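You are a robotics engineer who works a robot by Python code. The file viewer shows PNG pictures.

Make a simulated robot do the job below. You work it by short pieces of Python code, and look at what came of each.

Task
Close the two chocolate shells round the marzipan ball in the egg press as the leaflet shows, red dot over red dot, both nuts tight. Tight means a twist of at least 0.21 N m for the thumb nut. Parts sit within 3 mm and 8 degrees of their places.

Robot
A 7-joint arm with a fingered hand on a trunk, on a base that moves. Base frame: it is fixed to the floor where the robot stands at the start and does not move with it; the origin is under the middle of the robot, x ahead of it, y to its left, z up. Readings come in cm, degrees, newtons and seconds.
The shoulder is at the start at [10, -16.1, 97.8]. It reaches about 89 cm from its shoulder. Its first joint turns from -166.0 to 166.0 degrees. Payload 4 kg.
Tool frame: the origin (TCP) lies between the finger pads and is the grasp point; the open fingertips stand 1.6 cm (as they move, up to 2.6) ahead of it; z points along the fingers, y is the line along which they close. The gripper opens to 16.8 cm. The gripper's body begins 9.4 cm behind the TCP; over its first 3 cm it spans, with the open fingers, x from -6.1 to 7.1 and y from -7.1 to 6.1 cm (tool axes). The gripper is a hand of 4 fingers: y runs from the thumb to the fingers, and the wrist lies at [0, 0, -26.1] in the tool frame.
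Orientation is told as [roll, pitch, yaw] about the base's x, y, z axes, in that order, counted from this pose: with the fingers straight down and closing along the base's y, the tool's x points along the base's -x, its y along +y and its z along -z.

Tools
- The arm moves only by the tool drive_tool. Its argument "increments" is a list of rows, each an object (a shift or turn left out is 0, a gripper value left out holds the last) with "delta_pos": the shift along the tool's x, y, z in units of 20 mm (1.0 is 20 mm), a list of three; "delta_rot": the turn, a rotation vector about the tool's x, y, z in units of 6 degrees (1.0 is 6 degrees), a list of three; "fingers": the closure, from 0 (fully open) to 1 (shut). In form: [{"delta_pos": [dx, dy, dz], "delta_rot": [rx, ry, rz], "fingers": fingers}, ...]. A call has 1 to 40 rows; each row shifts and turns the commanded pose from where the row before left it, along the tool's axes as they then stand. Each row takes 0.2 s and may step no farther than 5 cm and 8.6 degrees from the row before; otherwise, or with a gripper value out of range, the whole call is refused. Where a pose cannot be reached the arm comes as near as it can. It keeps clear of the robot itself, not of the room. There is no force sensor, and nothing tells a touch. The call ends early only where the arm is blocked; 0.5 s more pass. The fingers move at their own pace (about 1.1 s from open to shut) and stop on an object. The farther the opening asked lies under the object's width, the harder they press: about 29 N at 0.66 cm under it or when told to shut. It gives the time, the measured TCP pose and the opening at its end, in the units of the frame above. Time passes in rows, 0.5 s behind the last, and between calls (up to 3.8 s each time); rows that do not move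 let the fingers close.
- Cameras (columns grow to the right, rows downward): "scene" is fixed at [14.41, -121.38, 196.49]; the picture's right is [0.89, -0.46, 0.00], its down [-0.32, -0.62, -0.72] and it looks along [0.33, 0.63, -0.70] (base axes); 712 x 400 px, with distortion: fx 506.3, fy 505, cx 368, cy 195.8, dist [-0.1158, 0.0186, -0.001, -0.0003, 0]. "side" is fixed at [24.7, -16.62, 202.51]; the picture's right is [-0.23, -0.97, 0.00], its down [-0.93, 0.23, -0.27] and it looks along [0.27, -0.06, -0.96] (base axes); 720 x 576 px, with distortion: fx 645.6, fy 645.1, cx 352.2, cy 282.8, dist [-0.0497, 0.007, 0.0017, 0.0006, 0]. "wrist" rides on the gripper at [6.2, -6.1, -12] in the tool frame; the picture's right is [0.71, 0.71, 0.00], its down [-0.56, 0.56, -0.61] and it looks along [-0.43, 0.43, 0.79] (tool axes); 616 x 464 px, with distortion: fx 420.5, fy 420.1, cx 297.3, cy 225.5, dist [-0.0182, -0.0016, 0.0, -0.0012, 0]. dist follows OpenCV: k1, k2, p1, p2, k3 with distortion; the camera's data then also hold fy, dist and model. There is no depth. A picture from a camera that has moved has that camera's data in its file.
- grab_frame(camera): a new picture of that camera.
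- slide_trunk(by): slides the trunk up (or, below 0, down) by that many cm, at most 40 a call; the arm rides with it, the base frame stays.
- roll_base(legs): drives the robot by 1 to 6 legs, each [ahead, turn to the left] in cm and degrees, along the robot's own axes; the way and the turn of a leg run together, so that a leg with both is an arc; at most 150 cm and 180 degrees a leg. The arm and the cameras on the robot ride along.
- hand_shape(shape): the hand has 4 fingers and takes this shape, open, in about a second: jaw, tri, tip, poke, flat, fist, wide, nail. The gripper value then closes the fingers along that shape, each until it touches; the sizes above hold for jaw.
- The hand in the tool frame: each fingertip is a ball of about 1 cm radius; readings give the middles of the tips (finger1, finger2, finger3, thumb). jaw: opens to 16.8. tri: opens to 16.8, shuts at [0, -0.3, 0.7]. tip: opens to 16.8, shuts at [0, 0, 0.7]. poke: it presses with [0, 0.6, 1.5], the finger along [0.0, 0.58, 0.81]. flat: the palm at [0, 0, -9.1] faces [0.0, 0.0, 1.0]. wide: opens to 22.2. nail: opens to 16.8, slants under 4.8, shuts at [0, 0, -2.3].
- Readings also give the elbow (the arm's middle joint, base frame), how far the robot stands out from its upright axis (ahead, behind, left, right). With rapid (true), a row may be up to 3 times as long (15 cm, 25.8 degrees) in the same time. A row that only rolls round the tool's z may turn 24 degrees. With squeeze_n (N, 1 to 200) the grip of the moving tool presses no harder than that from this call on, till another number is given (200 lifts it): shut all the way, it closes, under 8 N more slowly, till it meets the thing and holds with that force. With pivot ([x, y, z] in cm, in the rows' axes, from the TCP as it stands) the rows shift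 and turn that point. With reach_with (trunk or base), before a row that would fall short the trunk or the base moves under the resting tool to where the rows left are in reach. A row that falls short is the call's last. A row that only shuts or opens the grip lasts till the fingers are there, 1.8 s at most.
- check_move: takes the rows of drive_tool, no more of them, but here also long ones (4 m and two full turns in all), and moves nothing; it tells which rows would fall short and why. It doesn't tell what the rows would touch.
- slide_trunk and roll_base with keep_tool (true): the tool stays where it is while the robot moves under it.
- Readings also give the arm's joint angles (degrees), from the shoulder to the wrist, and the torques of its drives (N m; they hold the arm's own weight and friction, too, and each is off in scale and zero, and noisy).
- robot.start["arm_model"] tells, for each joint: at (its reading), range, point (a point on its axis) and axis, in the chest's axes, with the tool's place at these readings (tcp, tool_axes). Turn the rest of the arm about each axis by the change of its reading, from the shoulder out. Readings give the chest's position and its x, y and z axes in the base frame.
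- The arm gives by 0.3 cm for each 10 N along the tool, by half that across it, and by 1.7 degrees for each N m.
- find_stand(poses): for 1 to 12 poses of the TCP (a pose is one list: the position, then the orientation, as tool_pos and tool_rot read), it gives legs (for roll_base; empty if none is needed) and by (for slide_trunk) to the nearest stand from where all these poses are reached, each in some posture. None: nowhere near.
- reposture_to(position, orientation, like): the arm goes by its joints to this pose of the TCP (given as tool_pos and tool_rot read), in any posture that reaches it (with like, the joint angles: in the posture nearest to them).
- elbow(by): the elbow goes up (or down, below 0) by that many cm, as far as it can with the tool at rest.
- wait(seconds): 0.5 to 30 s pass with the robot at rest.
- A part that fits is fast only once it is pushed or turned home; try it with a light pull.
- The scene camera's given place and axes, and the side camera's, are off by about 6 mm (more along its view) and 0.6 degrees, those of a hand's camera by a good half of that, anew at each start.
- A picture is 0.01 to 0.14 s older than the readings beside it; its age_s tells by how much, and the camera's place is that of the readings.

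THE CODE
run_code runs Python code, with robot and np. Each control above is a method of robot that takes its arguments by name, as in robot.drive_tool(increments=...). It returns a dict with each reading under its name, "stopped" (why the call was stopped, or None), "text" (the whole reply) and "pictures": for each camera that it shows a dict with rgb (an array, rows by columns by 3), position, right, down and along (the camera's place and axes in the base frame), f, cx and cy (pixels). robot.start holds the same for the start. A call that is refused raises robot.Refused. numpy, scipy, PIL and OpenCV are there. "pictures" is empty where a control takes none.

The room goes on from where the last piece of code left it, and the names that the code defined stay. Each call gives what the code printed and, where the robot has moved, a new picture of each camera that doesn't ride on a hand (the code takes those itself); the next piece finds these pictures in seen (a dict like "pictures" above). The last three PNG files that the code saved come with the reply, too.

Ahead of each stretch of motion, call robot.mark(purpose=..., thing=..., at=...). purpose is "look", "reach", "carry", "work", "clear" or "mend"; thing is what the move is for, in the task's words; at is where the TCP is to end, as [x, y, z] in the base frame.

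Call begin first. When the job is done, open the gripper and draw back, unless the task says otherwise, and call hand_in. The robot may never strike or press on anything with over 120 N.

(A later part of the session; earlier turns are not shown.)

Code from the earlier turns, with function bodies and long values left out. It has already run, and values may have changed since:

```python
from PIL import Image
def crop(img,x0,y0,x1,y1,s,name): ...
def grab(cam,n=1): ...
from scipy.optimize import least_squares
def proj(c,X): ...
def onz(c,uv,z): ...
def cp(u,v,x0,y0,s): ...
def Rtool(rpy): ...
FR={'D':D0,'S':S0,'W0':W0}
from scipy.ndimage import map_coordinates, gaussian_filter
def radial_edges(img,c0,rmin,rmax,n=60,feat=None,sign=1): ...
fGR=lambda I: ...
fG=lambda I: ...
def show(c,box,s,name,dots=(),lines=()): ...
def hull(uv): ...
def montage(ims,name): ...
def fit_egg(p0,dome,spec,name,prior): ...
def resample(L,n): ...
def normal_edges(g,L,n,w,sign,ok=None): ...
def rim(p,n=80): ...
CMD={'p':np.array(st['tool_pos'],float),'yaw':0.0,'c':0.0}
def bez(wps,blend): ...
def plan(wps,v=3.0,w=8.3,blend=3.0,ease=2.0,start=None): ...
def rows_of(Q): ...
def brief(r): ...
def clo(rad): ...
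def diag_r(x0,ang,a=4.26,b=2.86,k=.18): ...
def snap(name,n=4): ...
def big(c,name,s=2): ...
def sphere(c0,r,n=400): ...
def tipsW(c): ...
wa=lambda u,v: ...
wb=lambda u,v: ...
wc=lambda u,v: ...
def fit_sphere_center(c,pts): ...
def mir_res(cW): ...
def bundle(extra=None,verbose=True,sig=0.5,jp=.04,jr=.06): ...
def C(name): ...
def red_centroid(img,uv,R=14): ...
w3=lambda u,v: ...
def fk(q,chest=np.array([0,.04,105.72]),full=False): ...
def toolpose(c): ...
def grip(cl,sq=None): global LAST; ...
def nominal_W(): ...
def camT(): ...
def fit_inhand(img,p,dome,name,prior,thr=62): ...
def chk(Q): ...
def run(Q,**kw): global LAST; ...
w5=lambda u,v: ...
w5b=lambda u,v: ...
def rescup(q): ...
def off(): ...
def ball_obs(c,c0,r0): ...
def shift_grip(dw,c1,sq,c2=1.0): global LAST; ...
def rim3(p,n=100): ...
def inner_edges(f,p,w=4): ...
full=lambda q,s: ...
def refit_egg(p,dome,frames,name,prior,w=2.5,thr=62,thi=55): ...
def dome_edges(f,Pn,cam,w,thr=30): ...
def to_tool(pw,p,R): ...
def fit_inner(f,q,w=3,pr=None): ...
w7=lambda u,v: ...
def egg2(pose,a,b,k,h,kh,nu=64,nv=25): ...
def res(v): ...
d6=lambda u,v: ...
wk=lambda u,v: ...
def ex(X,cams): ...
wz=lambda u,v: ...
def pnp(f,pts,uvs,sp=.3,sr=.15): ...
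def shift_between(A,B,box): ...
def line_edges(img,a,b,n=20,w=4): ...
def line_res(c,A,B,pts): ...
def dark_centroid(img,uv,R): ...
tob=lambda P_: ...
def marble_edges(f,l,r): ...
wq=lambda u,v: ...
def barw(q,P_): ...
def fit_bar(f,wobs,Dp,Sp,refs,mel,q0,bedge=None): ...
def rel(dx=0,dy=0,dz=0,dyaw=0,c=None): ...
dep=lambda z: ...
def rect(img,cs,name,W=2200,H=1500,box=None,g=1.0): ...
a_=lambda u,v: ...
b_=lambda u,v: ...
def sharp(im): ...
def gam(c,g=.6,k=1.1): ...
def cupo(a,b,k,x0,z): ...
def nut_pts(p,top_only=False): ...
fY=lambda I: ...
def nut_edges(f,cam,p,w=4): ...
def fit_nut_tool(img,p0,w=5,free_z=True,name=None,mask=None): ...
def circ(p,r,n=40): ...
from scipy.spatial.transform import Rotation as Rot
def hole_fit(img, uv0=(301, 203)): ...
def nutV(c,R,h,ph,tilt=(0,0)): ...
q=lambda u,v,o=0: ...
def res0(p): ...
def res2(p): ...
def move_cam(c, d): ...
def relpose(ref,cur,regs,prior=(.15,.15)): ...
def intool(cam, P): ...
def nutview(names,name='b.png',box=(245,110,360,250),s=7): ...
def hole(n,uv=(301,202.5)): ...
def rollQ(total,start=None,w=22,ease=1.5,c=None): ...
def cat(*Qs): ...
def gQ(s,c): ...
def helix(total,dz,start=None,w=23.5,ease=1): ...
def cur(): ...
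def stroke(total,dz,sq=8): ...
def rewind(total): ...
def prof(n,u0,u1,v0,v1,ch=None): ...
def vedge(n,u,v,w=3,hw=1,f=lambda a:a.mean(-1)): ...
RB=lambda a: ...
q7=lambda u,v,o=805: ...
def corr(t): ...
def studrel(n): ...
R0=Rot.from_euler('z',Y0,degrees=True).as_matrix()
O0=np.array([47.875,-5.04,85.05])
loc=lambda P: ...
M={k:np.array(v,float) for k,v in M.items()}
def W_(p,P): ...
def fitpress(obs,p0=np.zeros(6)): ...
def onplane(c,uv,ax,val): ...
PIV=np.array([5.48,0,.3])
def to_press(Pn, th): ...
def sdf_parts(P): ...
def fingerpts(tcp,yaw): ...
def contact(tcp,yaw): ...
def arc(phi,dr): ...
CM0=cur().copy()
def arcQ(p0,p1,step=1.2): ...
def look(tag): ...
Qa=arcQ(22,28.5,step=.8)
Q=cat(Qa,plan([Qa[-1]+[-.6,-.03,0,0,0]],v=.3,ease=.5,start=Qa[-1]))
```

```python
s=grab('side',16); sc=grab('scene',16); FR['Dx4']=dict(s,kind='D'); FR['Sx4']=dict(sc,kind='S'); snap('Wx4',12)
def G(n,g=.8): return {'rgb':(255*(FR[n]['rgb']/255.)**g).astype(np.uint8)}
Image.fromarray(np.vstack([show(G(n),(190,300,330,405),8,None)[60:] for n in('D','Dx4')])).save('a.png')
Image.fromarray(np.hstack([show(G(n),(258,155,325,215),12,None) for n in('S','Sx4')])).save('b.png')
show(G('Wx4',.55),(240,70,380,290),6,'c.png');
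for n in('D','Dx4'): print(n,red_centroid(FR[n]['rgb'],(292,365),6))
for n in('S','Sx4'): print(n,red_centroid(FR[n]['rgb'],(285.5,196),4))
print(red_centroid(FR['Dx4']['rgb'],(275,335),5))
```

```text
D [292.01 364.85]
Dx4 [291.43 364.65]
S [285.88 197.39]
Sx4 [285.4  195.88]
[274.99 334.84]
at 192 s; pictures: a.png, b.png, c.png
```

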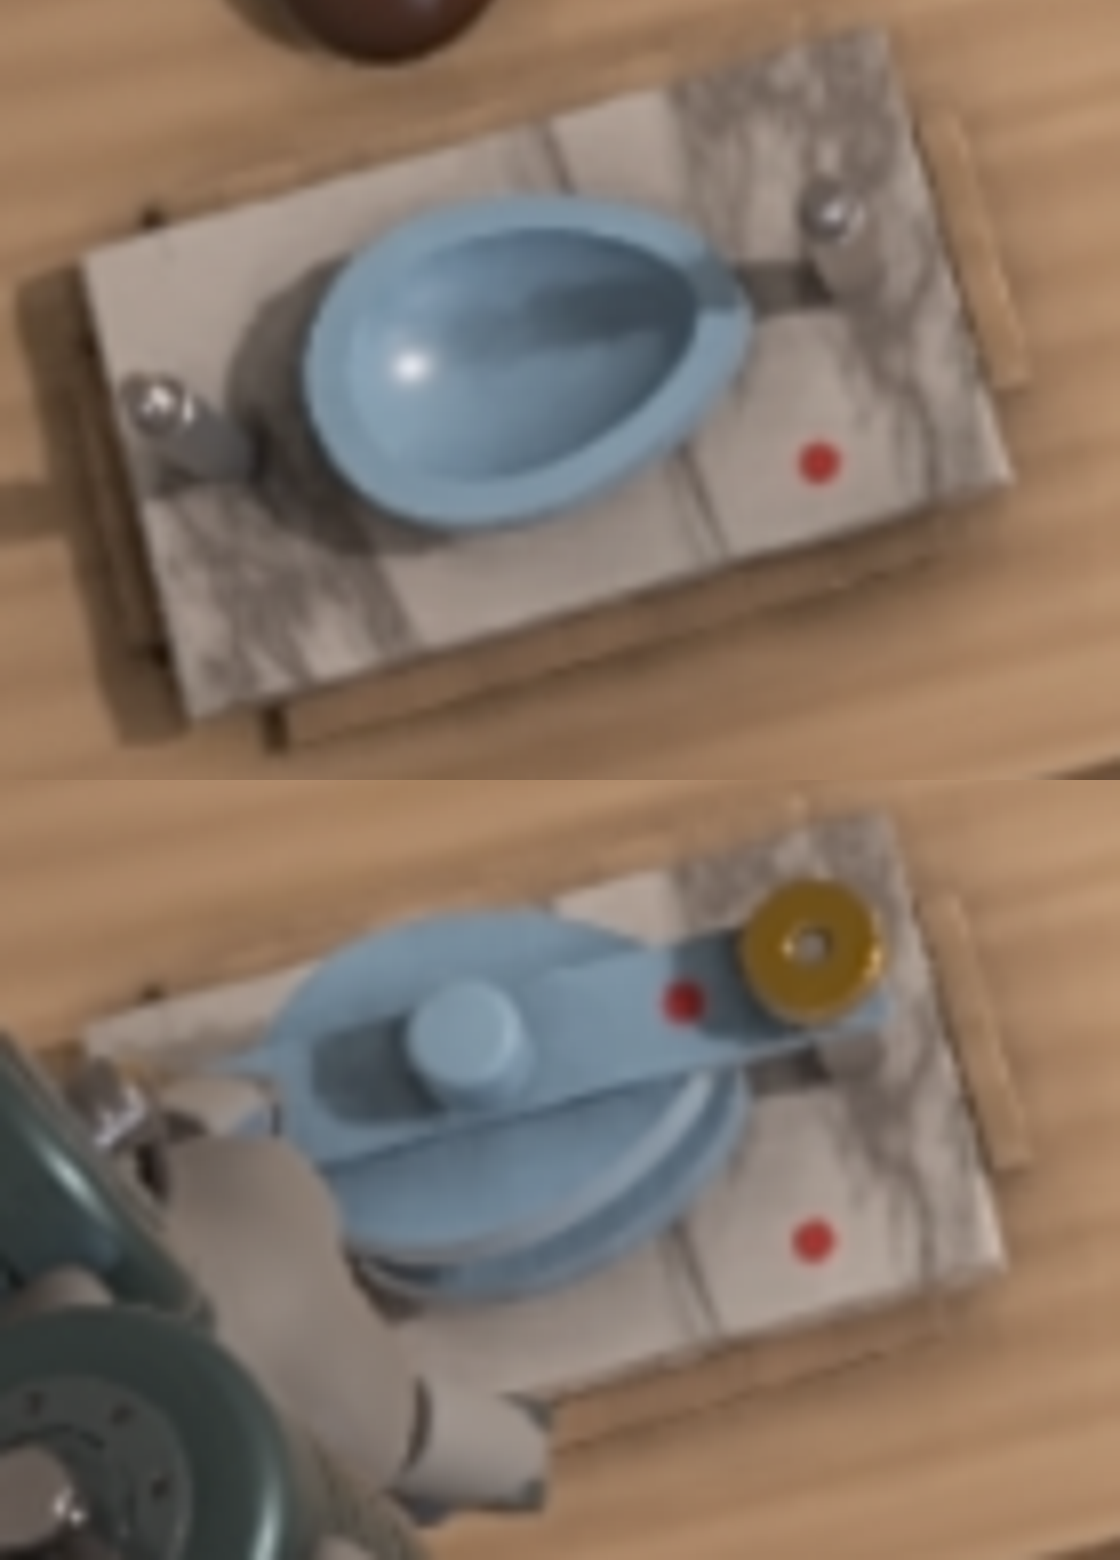

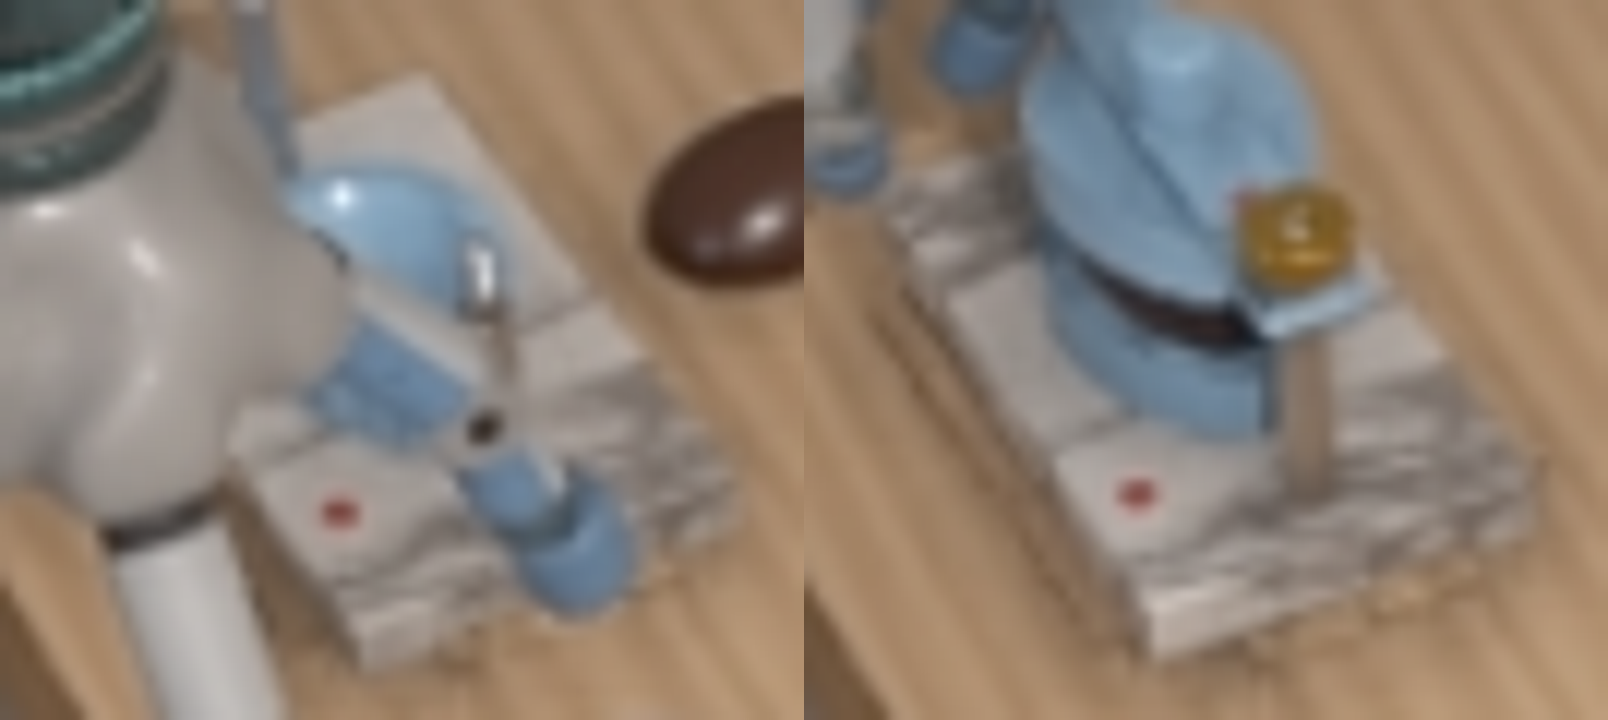

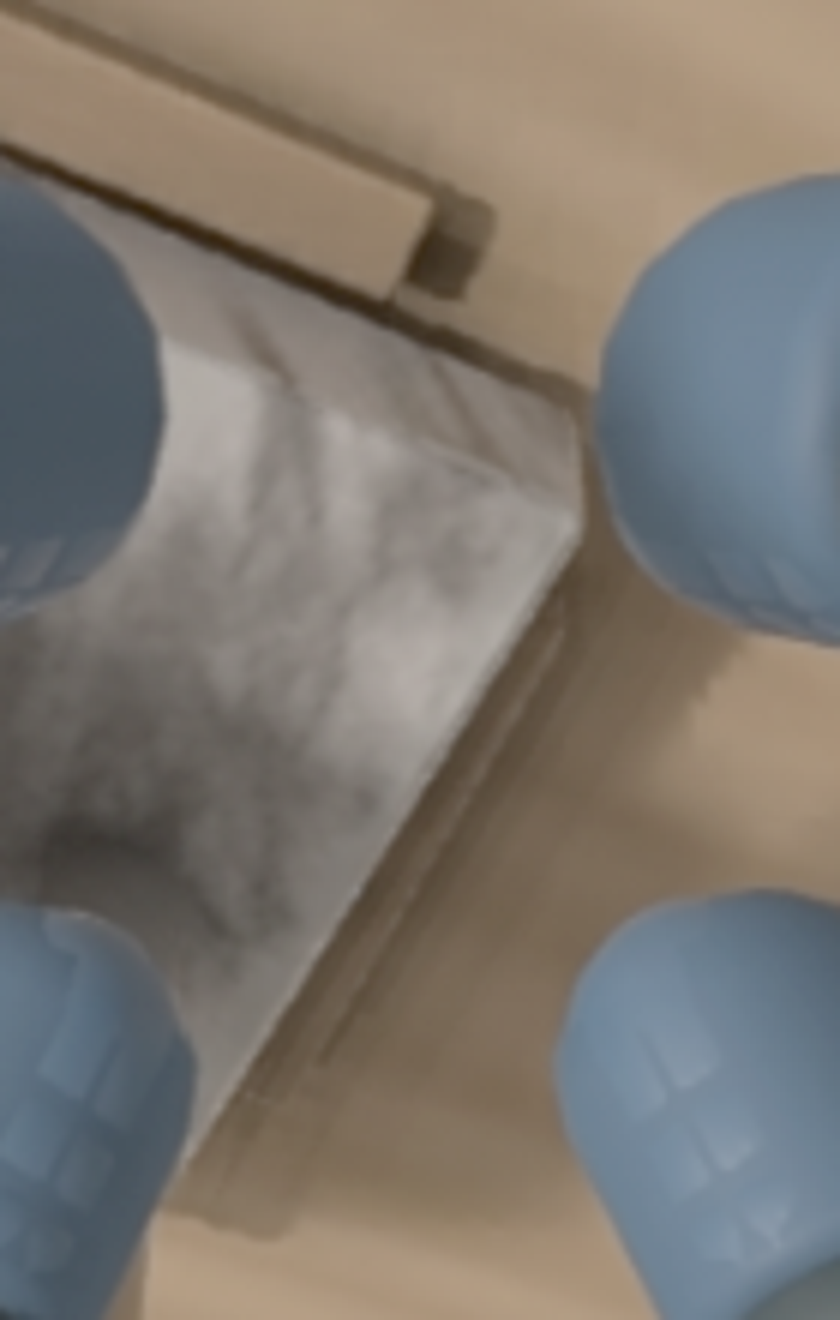

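```python
a=show(G('Wn14b',.7),(175,20,425,125),6,None)
b=show(G('Wn3',.7),(300,0,370,125),6,None); c_=show(G('Wm3',.5),(225,0,295,125),6,None); d_=show(G('Wm3',.6),(490,0,600,60),6,None)
d_=np.vstack([d_,np.zeros((750-d_.shape[0],d_.shape[1],3),np.uint8)])
Image.fromarray(np.vstack([a,np.hstack([b,c_,d_])])).save('a.png')
show(G('Wx4',.65),(0,0,350,170),4,'b.png');
# photometric fit of the base's pose: side + scene
def feat(img,s1=.7,s2=3):
    g=img.astype(float); g=g[...,1]*.5+g[...,2]*.5; g=np.log(g+10); return gaussian_filter(g,s1)-gaussian_filter(g,s2)
def grid(x0,x1,y0,y1,z=2.1,st=.12):
    U=np.stack(np.meshgrid(np.arange(x0,x1,st),np.arange(y0,y1,st)),-1).reshape(-1,2); return np.c_[U,np.full(len(U),z)]
PD=np.vstack([grid(2.9,5.6,-9.5,-4.2),grid(-5.6,-2.2,-9.6,-4.6),grid(-5.6,-4.6,-4.6,-1),grid(4.3,5.6,3.5,9.7)])
PS=np.vstack([grid(-5.5,-2.5,-9.5,-4.0)])
def samp(g,c,P): uv=proj(c,P); return map_coordinates(g,[uv[:,1],uv[:,0]],order=3,prefilter=False)
def photofit(dn,sn,p0,extra=None):
    refs=[(feat(FR['D']['rgb']),C('D'),feat(FR[dn]['rgb']),C(dn),PD),(feat(FR['S']['rgb']),C('S'),feat(FR[sn]['rgb']),C(sn),PS)]
    v0=[samp(g0,c0,W_(np.zeros(6),P)) for g0,c0,g1,c1,P in refs]
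    def res(p):
        r=[(samp(g1,c1,W_(p,P))-v)/.05 for (g0,c0,g1,c1,P),v in zip(refs,v0)]
        return np.concatenate(r+([extra(p)] if extra else []))
    return least_squares(res,p0,loss='soft_l1',x_scale=[.1,.1,.1,1,1,1]).x
zb=.3
def ground(p): return np.array([(loc(W_(p,[5.4,y,zb])[0])[2]-zb)/.003 for y in(-9.3,9.6)])
p4=photofit('Dx4','Sx4',[0,0,.25,0,2.5,-.5],ground); print(p4)
for nm,P in dict(FR=[5.42,-9.35,zb],FL=[5.42,9.55,zb],NR=[-5.4,-9.35,zb],NL=[-5.4,9.55,zb],studR=M['studR'],studL=M['studL']).items(): print(nm,loc(W_(p4,P)[0])-P)
print(proj(C('Dx4'),W_(p4,M['bardot'])),proj(C('Dx4'),W_(p4,M['studR'])),cp(813,946-780+60,190,300,8),proj(C('D'),W_(np.zeros(6),M['studR'])))
```

```text
[-0.08  0.01  0.33  0.03  3.54 -1.12]
FR [-0.26 -0.09  0.  ]
FL [ 0.12 -0.09 -0.  ]
NR [-0.23  0.12  0.67]
NL [0.14 0.12 0.67]
studR [0.47 0.   0.31]
studL [0.76 0.   0.31]
[[277.16 334.66]] [[291.94 328.01]] [291.12 327.75] [[292.86 331.02]]
at 192 s; pictures: a.png, b.png
```

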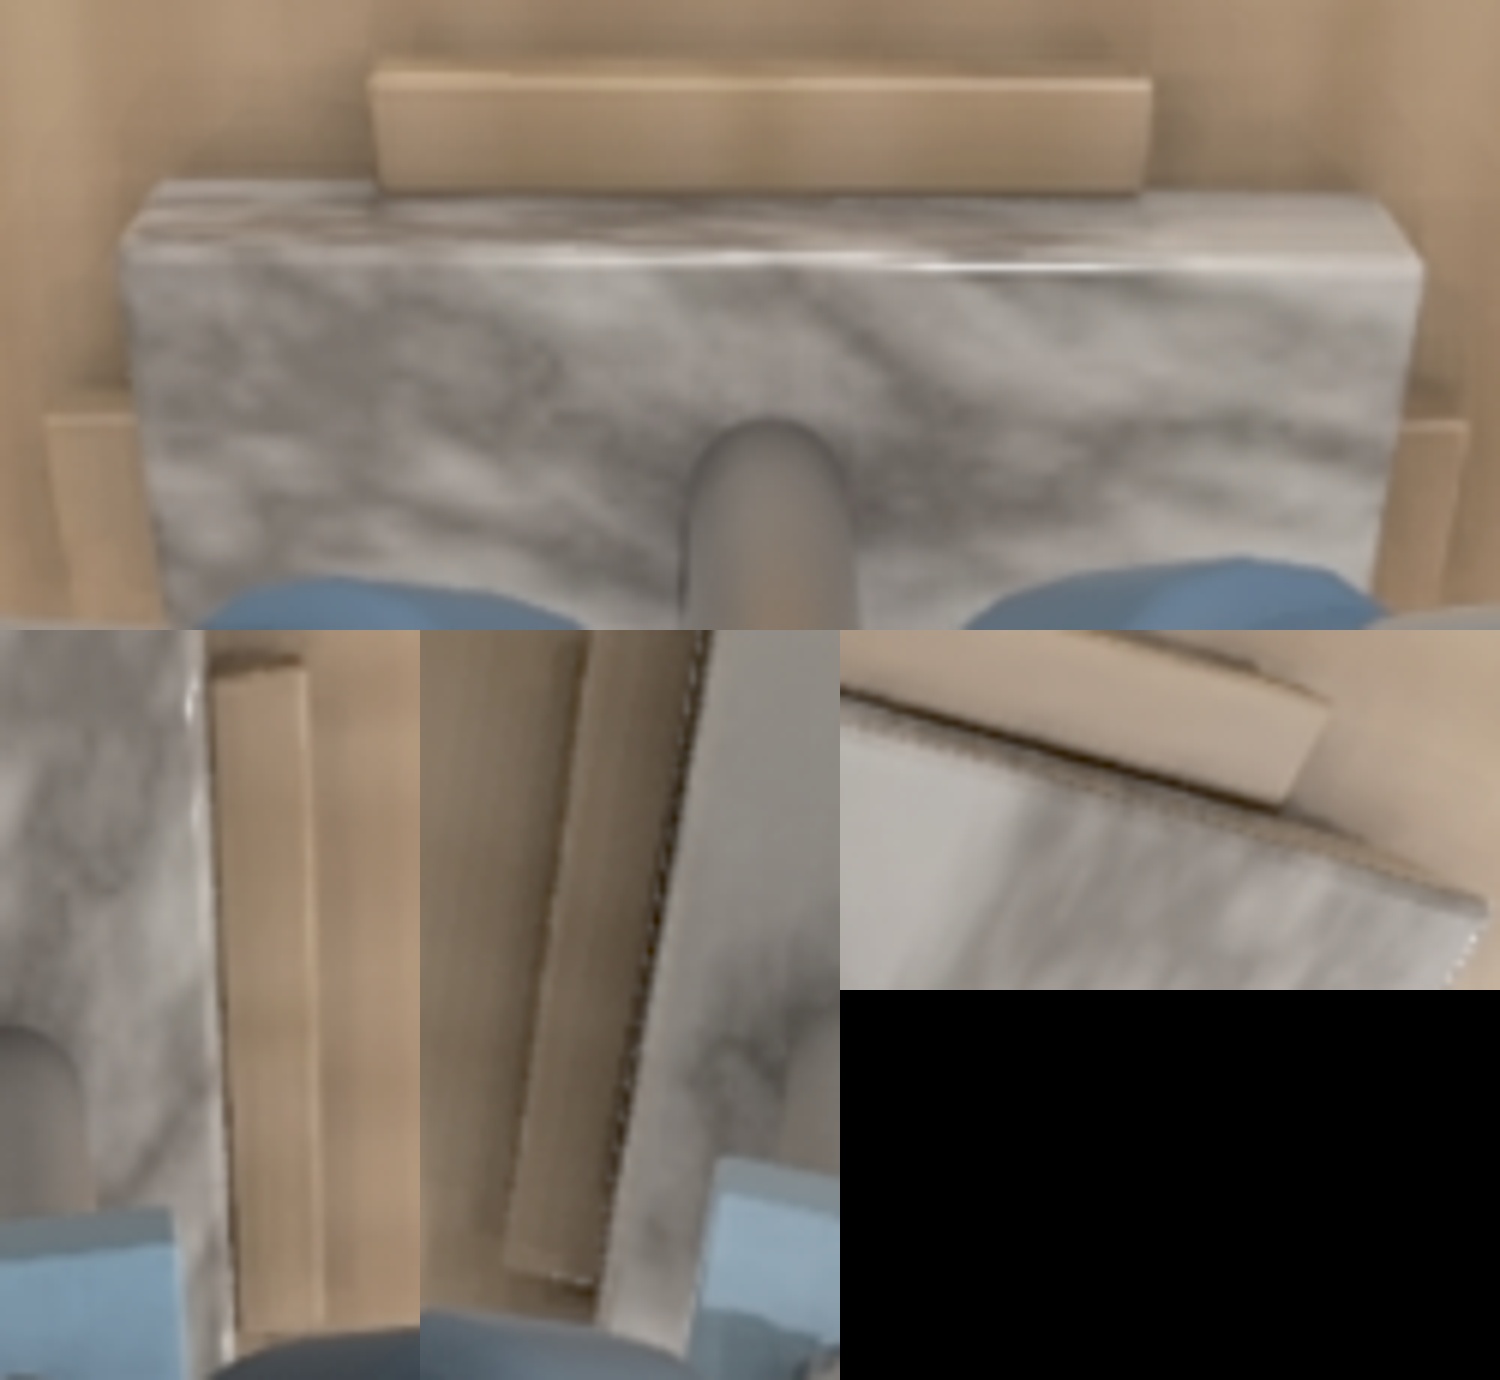

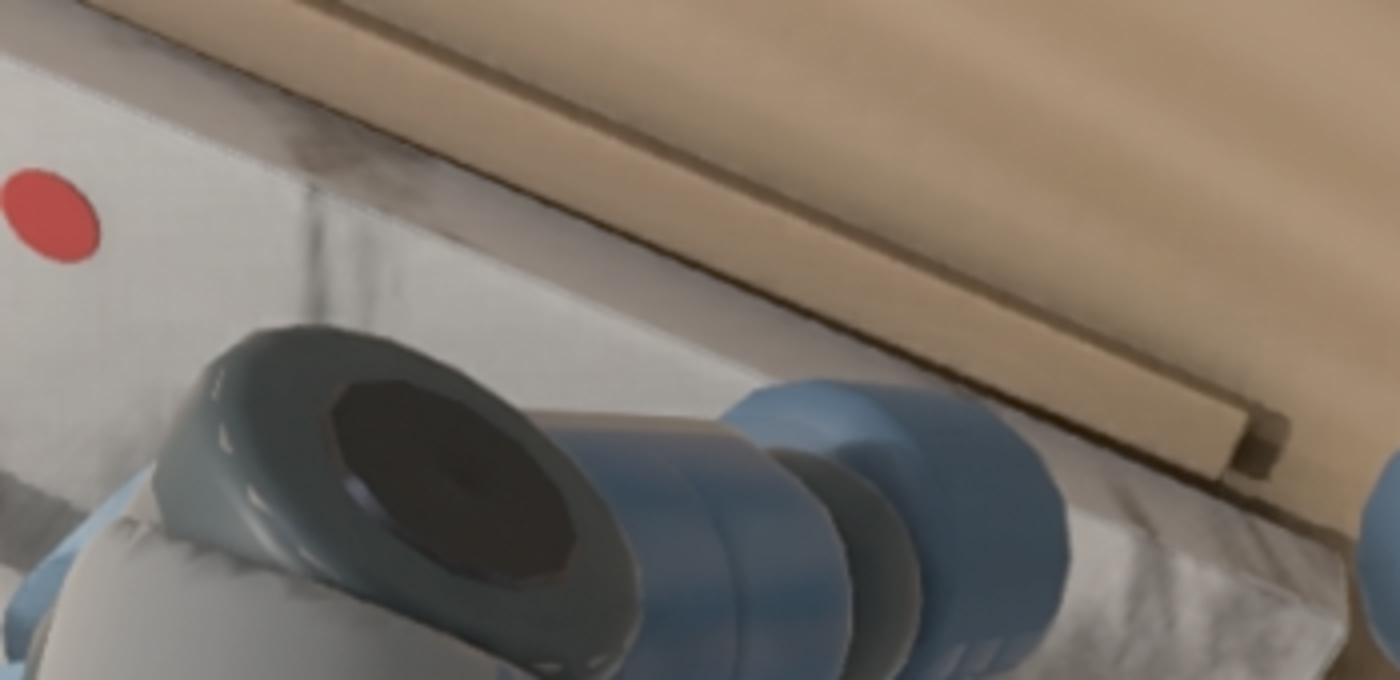

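```python
NRp=W_(p4,M['studR'])[0]; print(NRp)
s=cur()
Q=plan([[41.5,1.9,100.2,-16,.72],[48.75,-12.33,100.2,0,.70]],v=2.2,blend=2.2,start=s)
print(np.round(Q,1))
if chk(Q):
    robot.mark(purpose='mend',thing='egg press',at=[48.7,-12.3,100.3])
    run(Q); look('5')
```

```text
[ 48.72 -12.32  96.61]
[[ 41.6   2.   94.5 -18.    0.8]
 [ 41.6   2.   95.  -17.8   0.7]
 [ 41.5   2.   96.6 -17.3   0.7]
 [ 41.5   1.9  98.7 -16.5   0.7]
 [ 42.1   0.7 100.1 -14.6   0.7]
 [ 43.1  -1.2 100.2 -12.5   0.7]
 [ 44.   -3.  100.2 -10.4   0.7]
 [ 45.   -4.9 100.2  -8.4   0.7]
 [ 45.9  -6.8 100.2  -6.3   0.7]
 [ 46.9  -8.6 100.2  -4.2   0.7]
 [ 47.8 -10.5 100.2  -2.1   0.7]
 [ 48.5 -11.9 100.2  -0.5   0.7]
 [ 48.8 -12.3 100.2   0.    0.7]]
12 every row is in reach
{'stopped': None, 'time': 194.5, 'tool_pos': [48.61, -12.33, 100.48], 'tool_rot': [0.2, -0.1, 0.5], 'finger_gap': 4.86, 'fingertips': [[3.41, -0.05, 0.7], [-0.01, 3.51, 0.71], [-3.4, -0.05, 0.76], [0.08, -3.37, 0.75]], 'joint angles': [85.6, -90.8, 20.7, 74.0, -2.8, 85.2, -82.5], 'joint torques': [-0.71, -0.72, -13.02, -6.01, -0.06, -0.1, -0.03]}
cmd [ 48.75 -12.33 100.2 ] 0.0 0.7 rows 12 | cam-tool [ 48.62 -12.38 100.44] [ 0.19 -0.08  0.5 ] chest z 102.07
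tilt (np.float64(-26.210584950544067), np.float64(13.75), array([272.32, 322.05]))
at 194 s; pictures: scene, side, a.png, b.png, c.png
```

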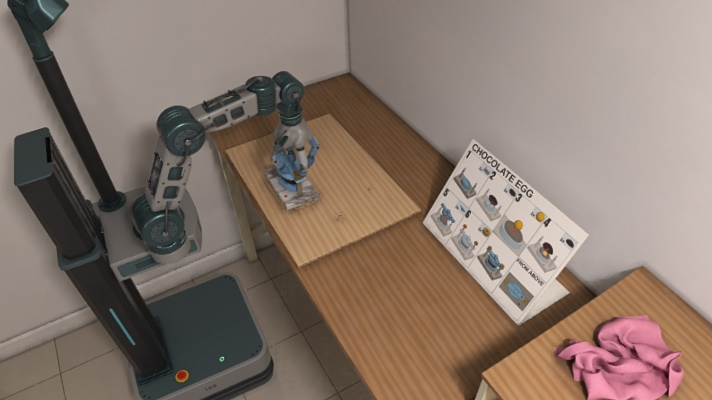

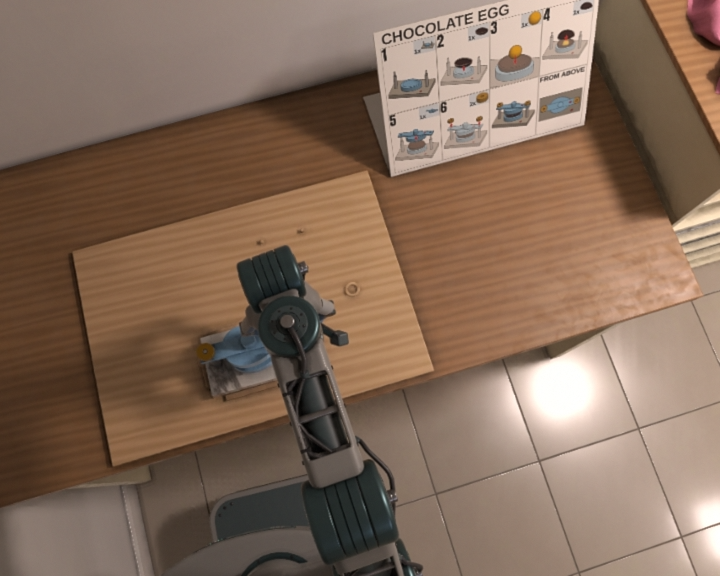

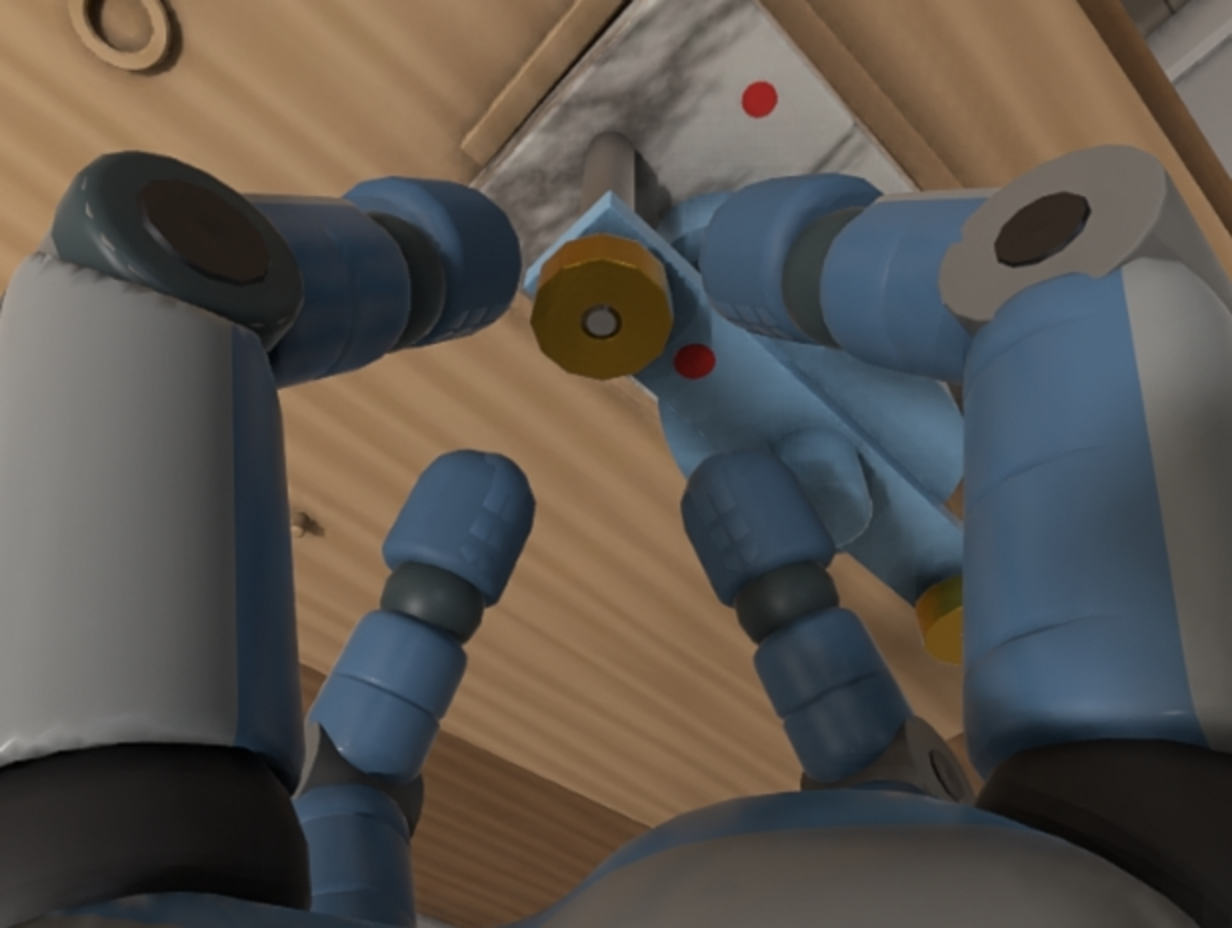

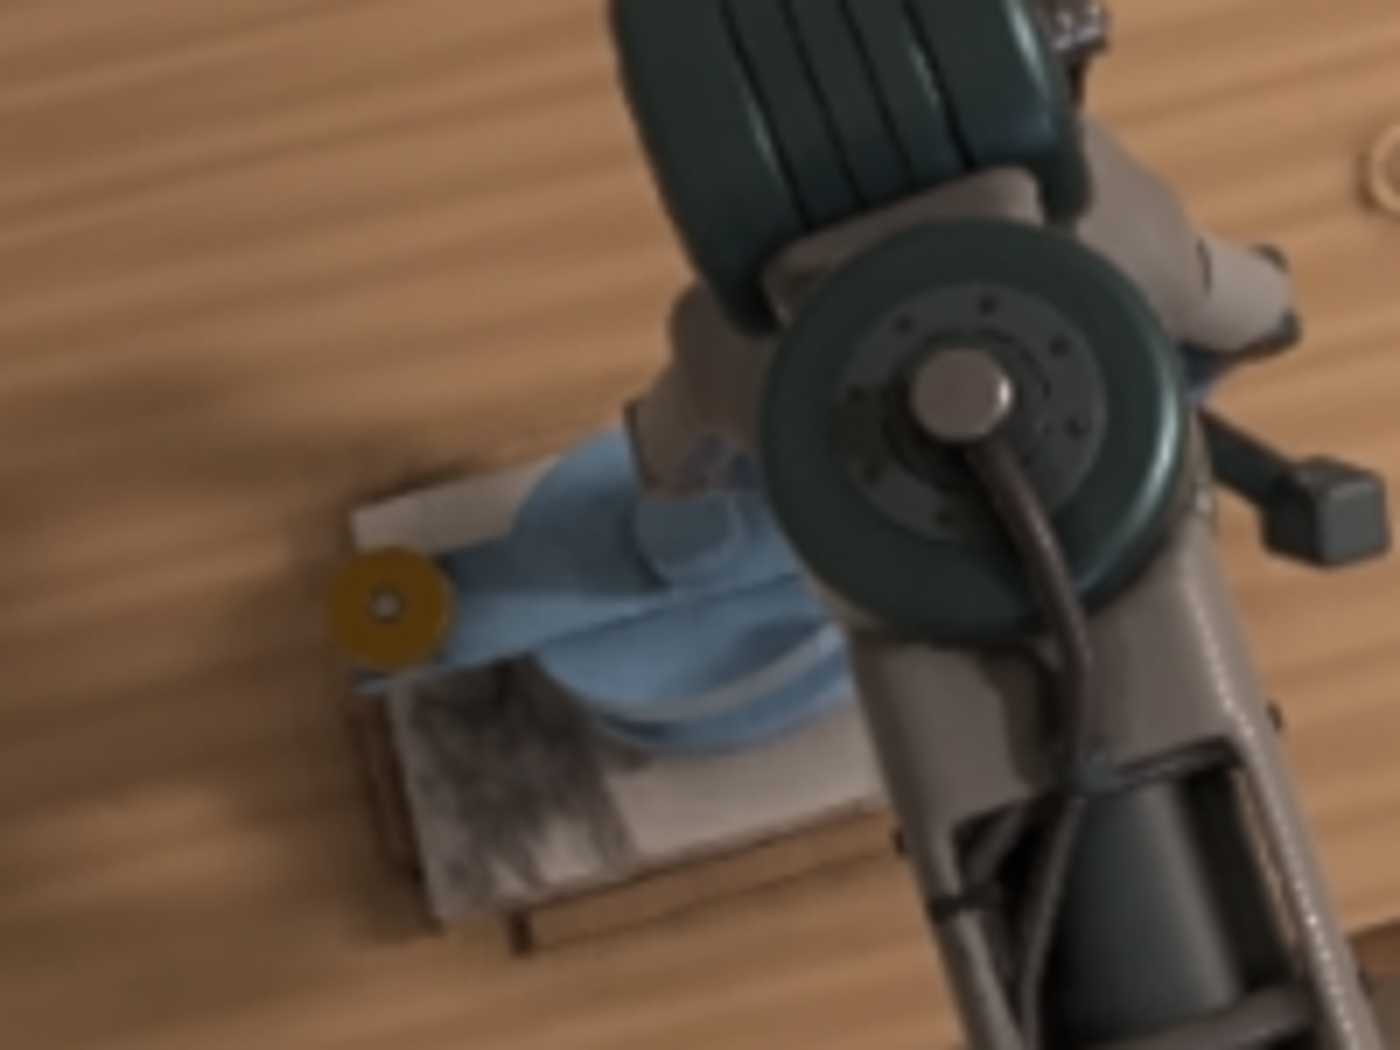

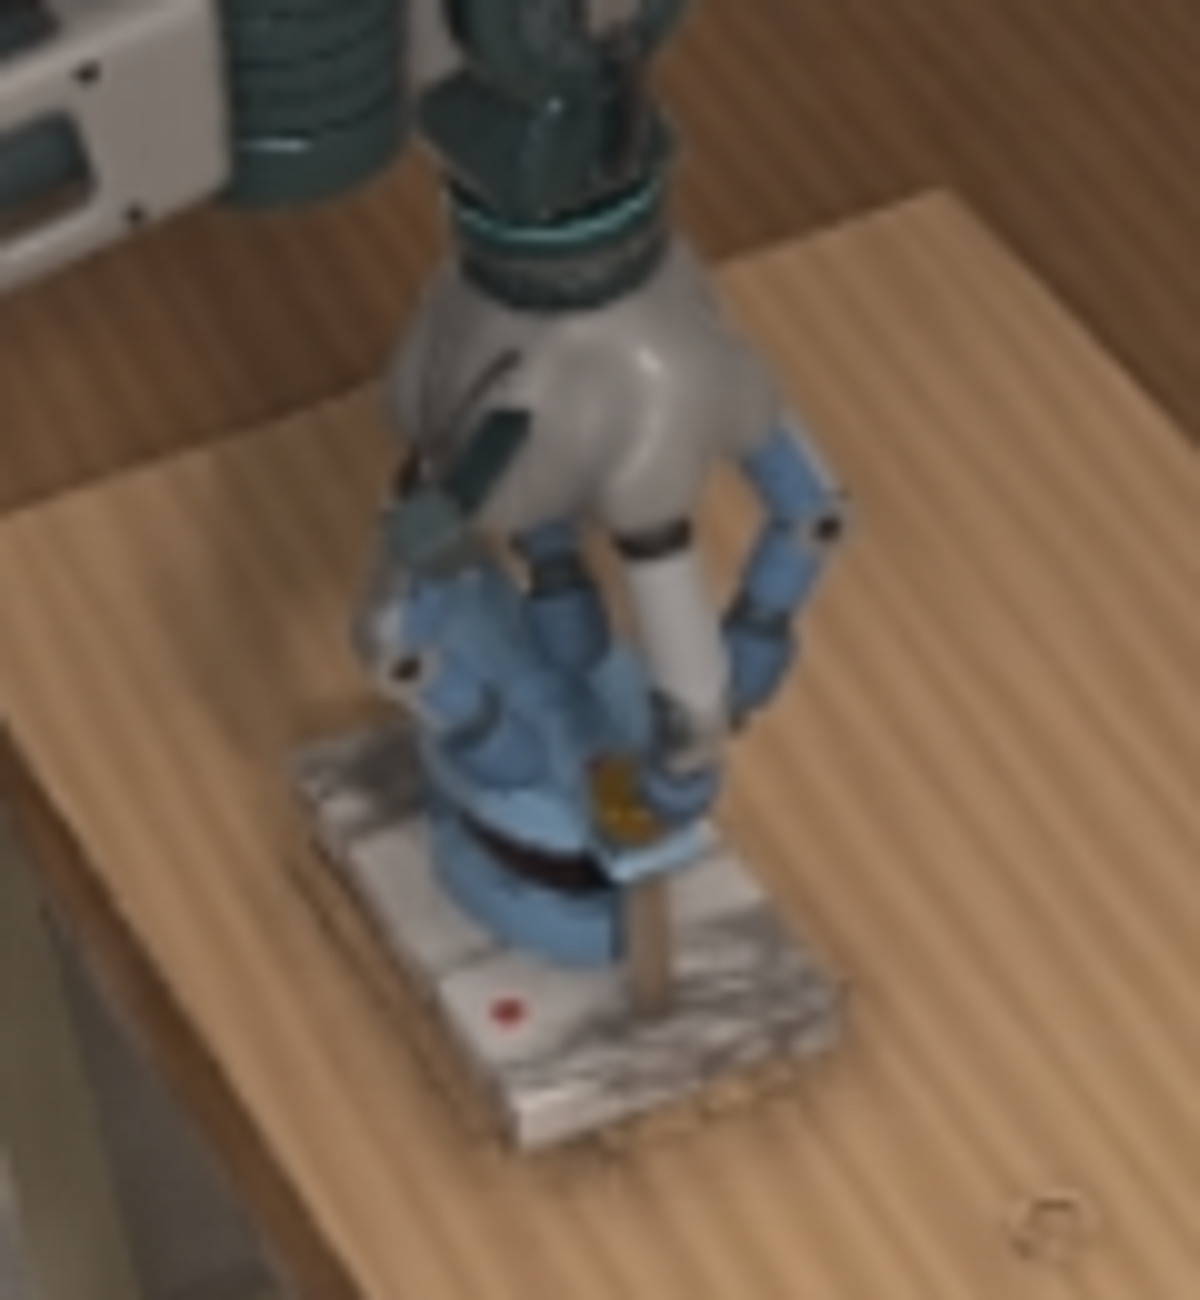

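```python
uv=(300.3,160.4); P=onz(C('Wx5'),uv,96.61)[0]; t=intool(C('Wx5'),P); print(P,t)
GO2=np.array([-.11,.11])
d=Rtool([0,0,0])@np.r_[t[:2]-GO2,0]; print(d)
Q=plan([rel(d[0],d[1],-1.5,0,.72),rel(d[0],d[1],96.72-CMD['p'][2],0,.75)],v=.7,ease=1.5,blend=.5)
if chk(Q):
    robot.mark(purpose='mend',thing='egg press',at=[48.7,-12.3,96.95])
    run(Q); snap('Wx6',6); nutview(['Wn16','Wx6'])
```

```text
[ 48.92 -12.18  96.61] [-0.3   0.19  3.83]
[0.19 0.08 0.  ]
7 every row is in reach
{'stopped': None, 'time': 196.2, 'tool_pos': [48.84, -12.19, 97.01], 'tool_rot': [0.2, -0.1, 0.5], 'finger_gap': 4.21, 'fingertips': [[2.95, -0.02, 0.63], [-0.05, 3.09, 0.5], [-3.15, 0.04, 0.63], [0.02, -3.06, 0.71]], 'joint angles': [86.9, -92.6, 22.6, 78.0, -1.1, 79.3, -83.7], 'joint torques': [-0.62, -0.28, -12.82, -5.87, -0.08, -0.12, -0.03]}
cmd [ 48.94 -12.25  96.72] 0.0 0.75 rows 7 | cam-tool [ 48.92 -12.23  96.91] [ 0.11 -0.14  0.39] chest z 102.07
at 196 s; pictures: scene, side, b.png
```

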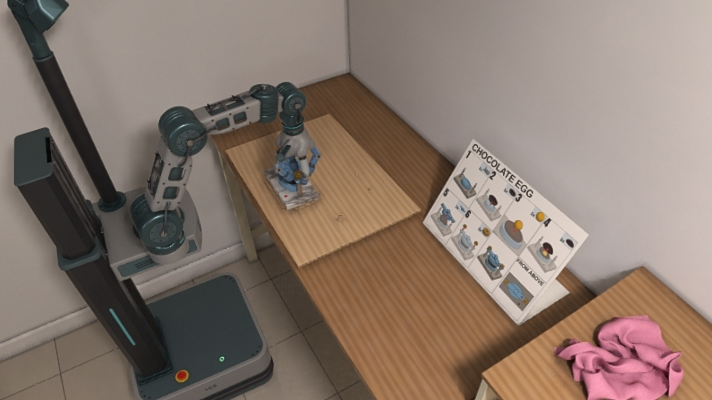

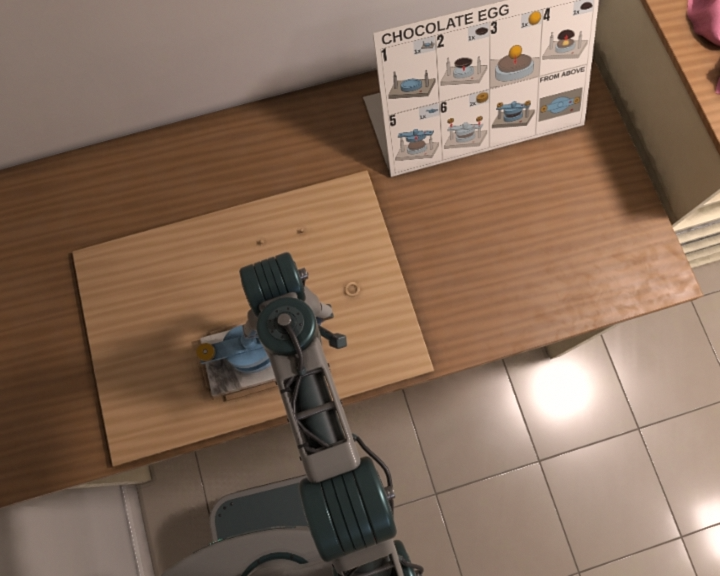

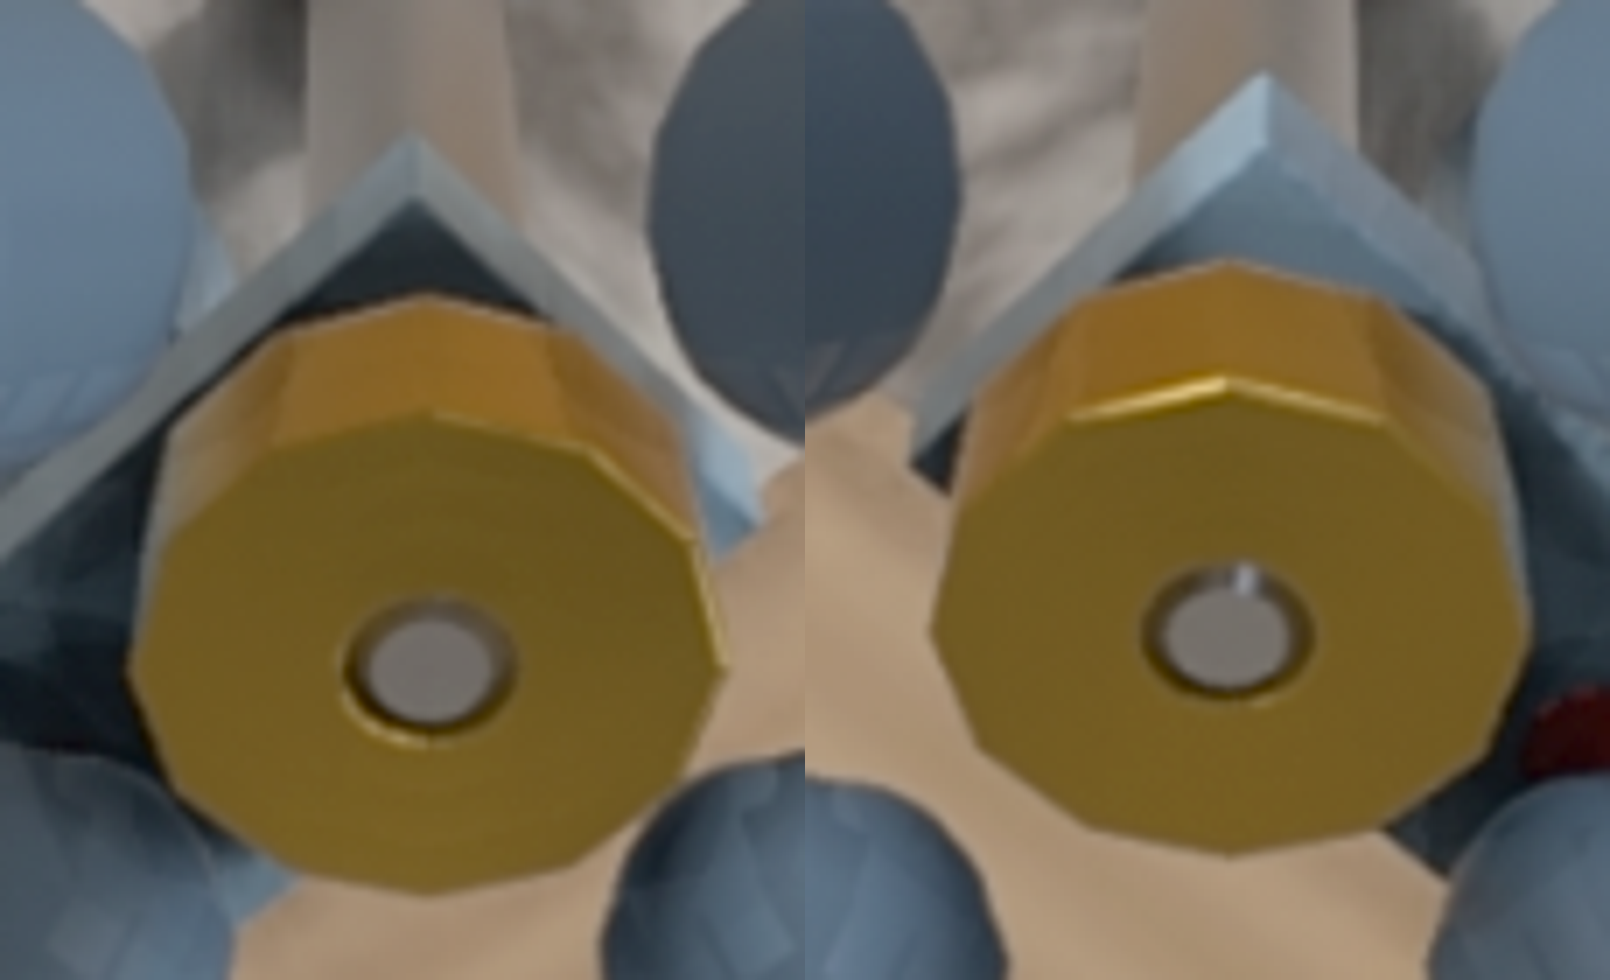

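```python
shift_grip(np.array([-.1,-.08,-.12]),.78,14)
snap('Wx7',6)
Q=plan([rel(.12,0,.55)],v=.15,ease=1)
run(Q); snap('Wx8',6)
def nestview(names,name='a.png'):
    Image.fromarray(np.vstack([show(G(n,.7),(200,0,500,130),5,None) for n in names])).save(name)
nestview(['Wx7','Wx8']); nutview(['Wx7','Wx8'])
s=grab('side',8); sc=grab('scene',12); FR['Dx8']=dict(s,kind='D'); FR['Sx8']=dict(sc,kind='S')
print(red_centroid(sc['rgb'],(285.5,196),4))
Image.fromarray(np.hstack([show(G(n),(258,155,325,215),12,None) for n in('Sx4','Sx8')])).save('c.png')
```

```text
{'stopped': None, 'time': 197.7, 'tool_pos': [48.79, -12.27, 96.84], 'tool_rot': [0.3, -0.1, 0.5], 'finger_gap': 2.48, 'fingertips': [[2.06, -0.02, 0.69], [-0.04, 2.12, 0.59], [-2.11, -0.02, 0.65], [0.02, -2.0, 0.62]], 'joint angles': [87.2, -92.7, 22.6, 78.5, -1.5, 79.0, -83.6], 'joint torques': [-0.72, -0.25, -13.16, -6.4, 0.03, -0.11, -0.01]}
{'stopped': None, 'time': 198.9, 'tool_pos': [48.62, -12.22, 97.52], 'tool_rot': [0.2, 0.1, 0.5], 'finger_gap': 2.34, 'fingertips': [[1.69, 0.0, 0.48], [0.03, 1.47, 0.33], [-1.26, 0.05, 0.29], [0.02, -1.54, 0.44]], 'joint angles': [86.7, -92.2, 22.2, 77.8, -1.1, 80.2, -84.0], 'joint torques': [-1.77, 0.29, -11.84, -7.28, -0.01, -1.84, 0.09]}
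cmd [ 48.96 -12.33  97.15] 0.0 1.0 rows 5 | cam-tool [ 48.73 -12.43  97.43] [0.14 0.11 0.48] chest z 102.09
[286.27 197.41]
at 199 s; pictures: scene, side, a.png, b.png, c.png
```

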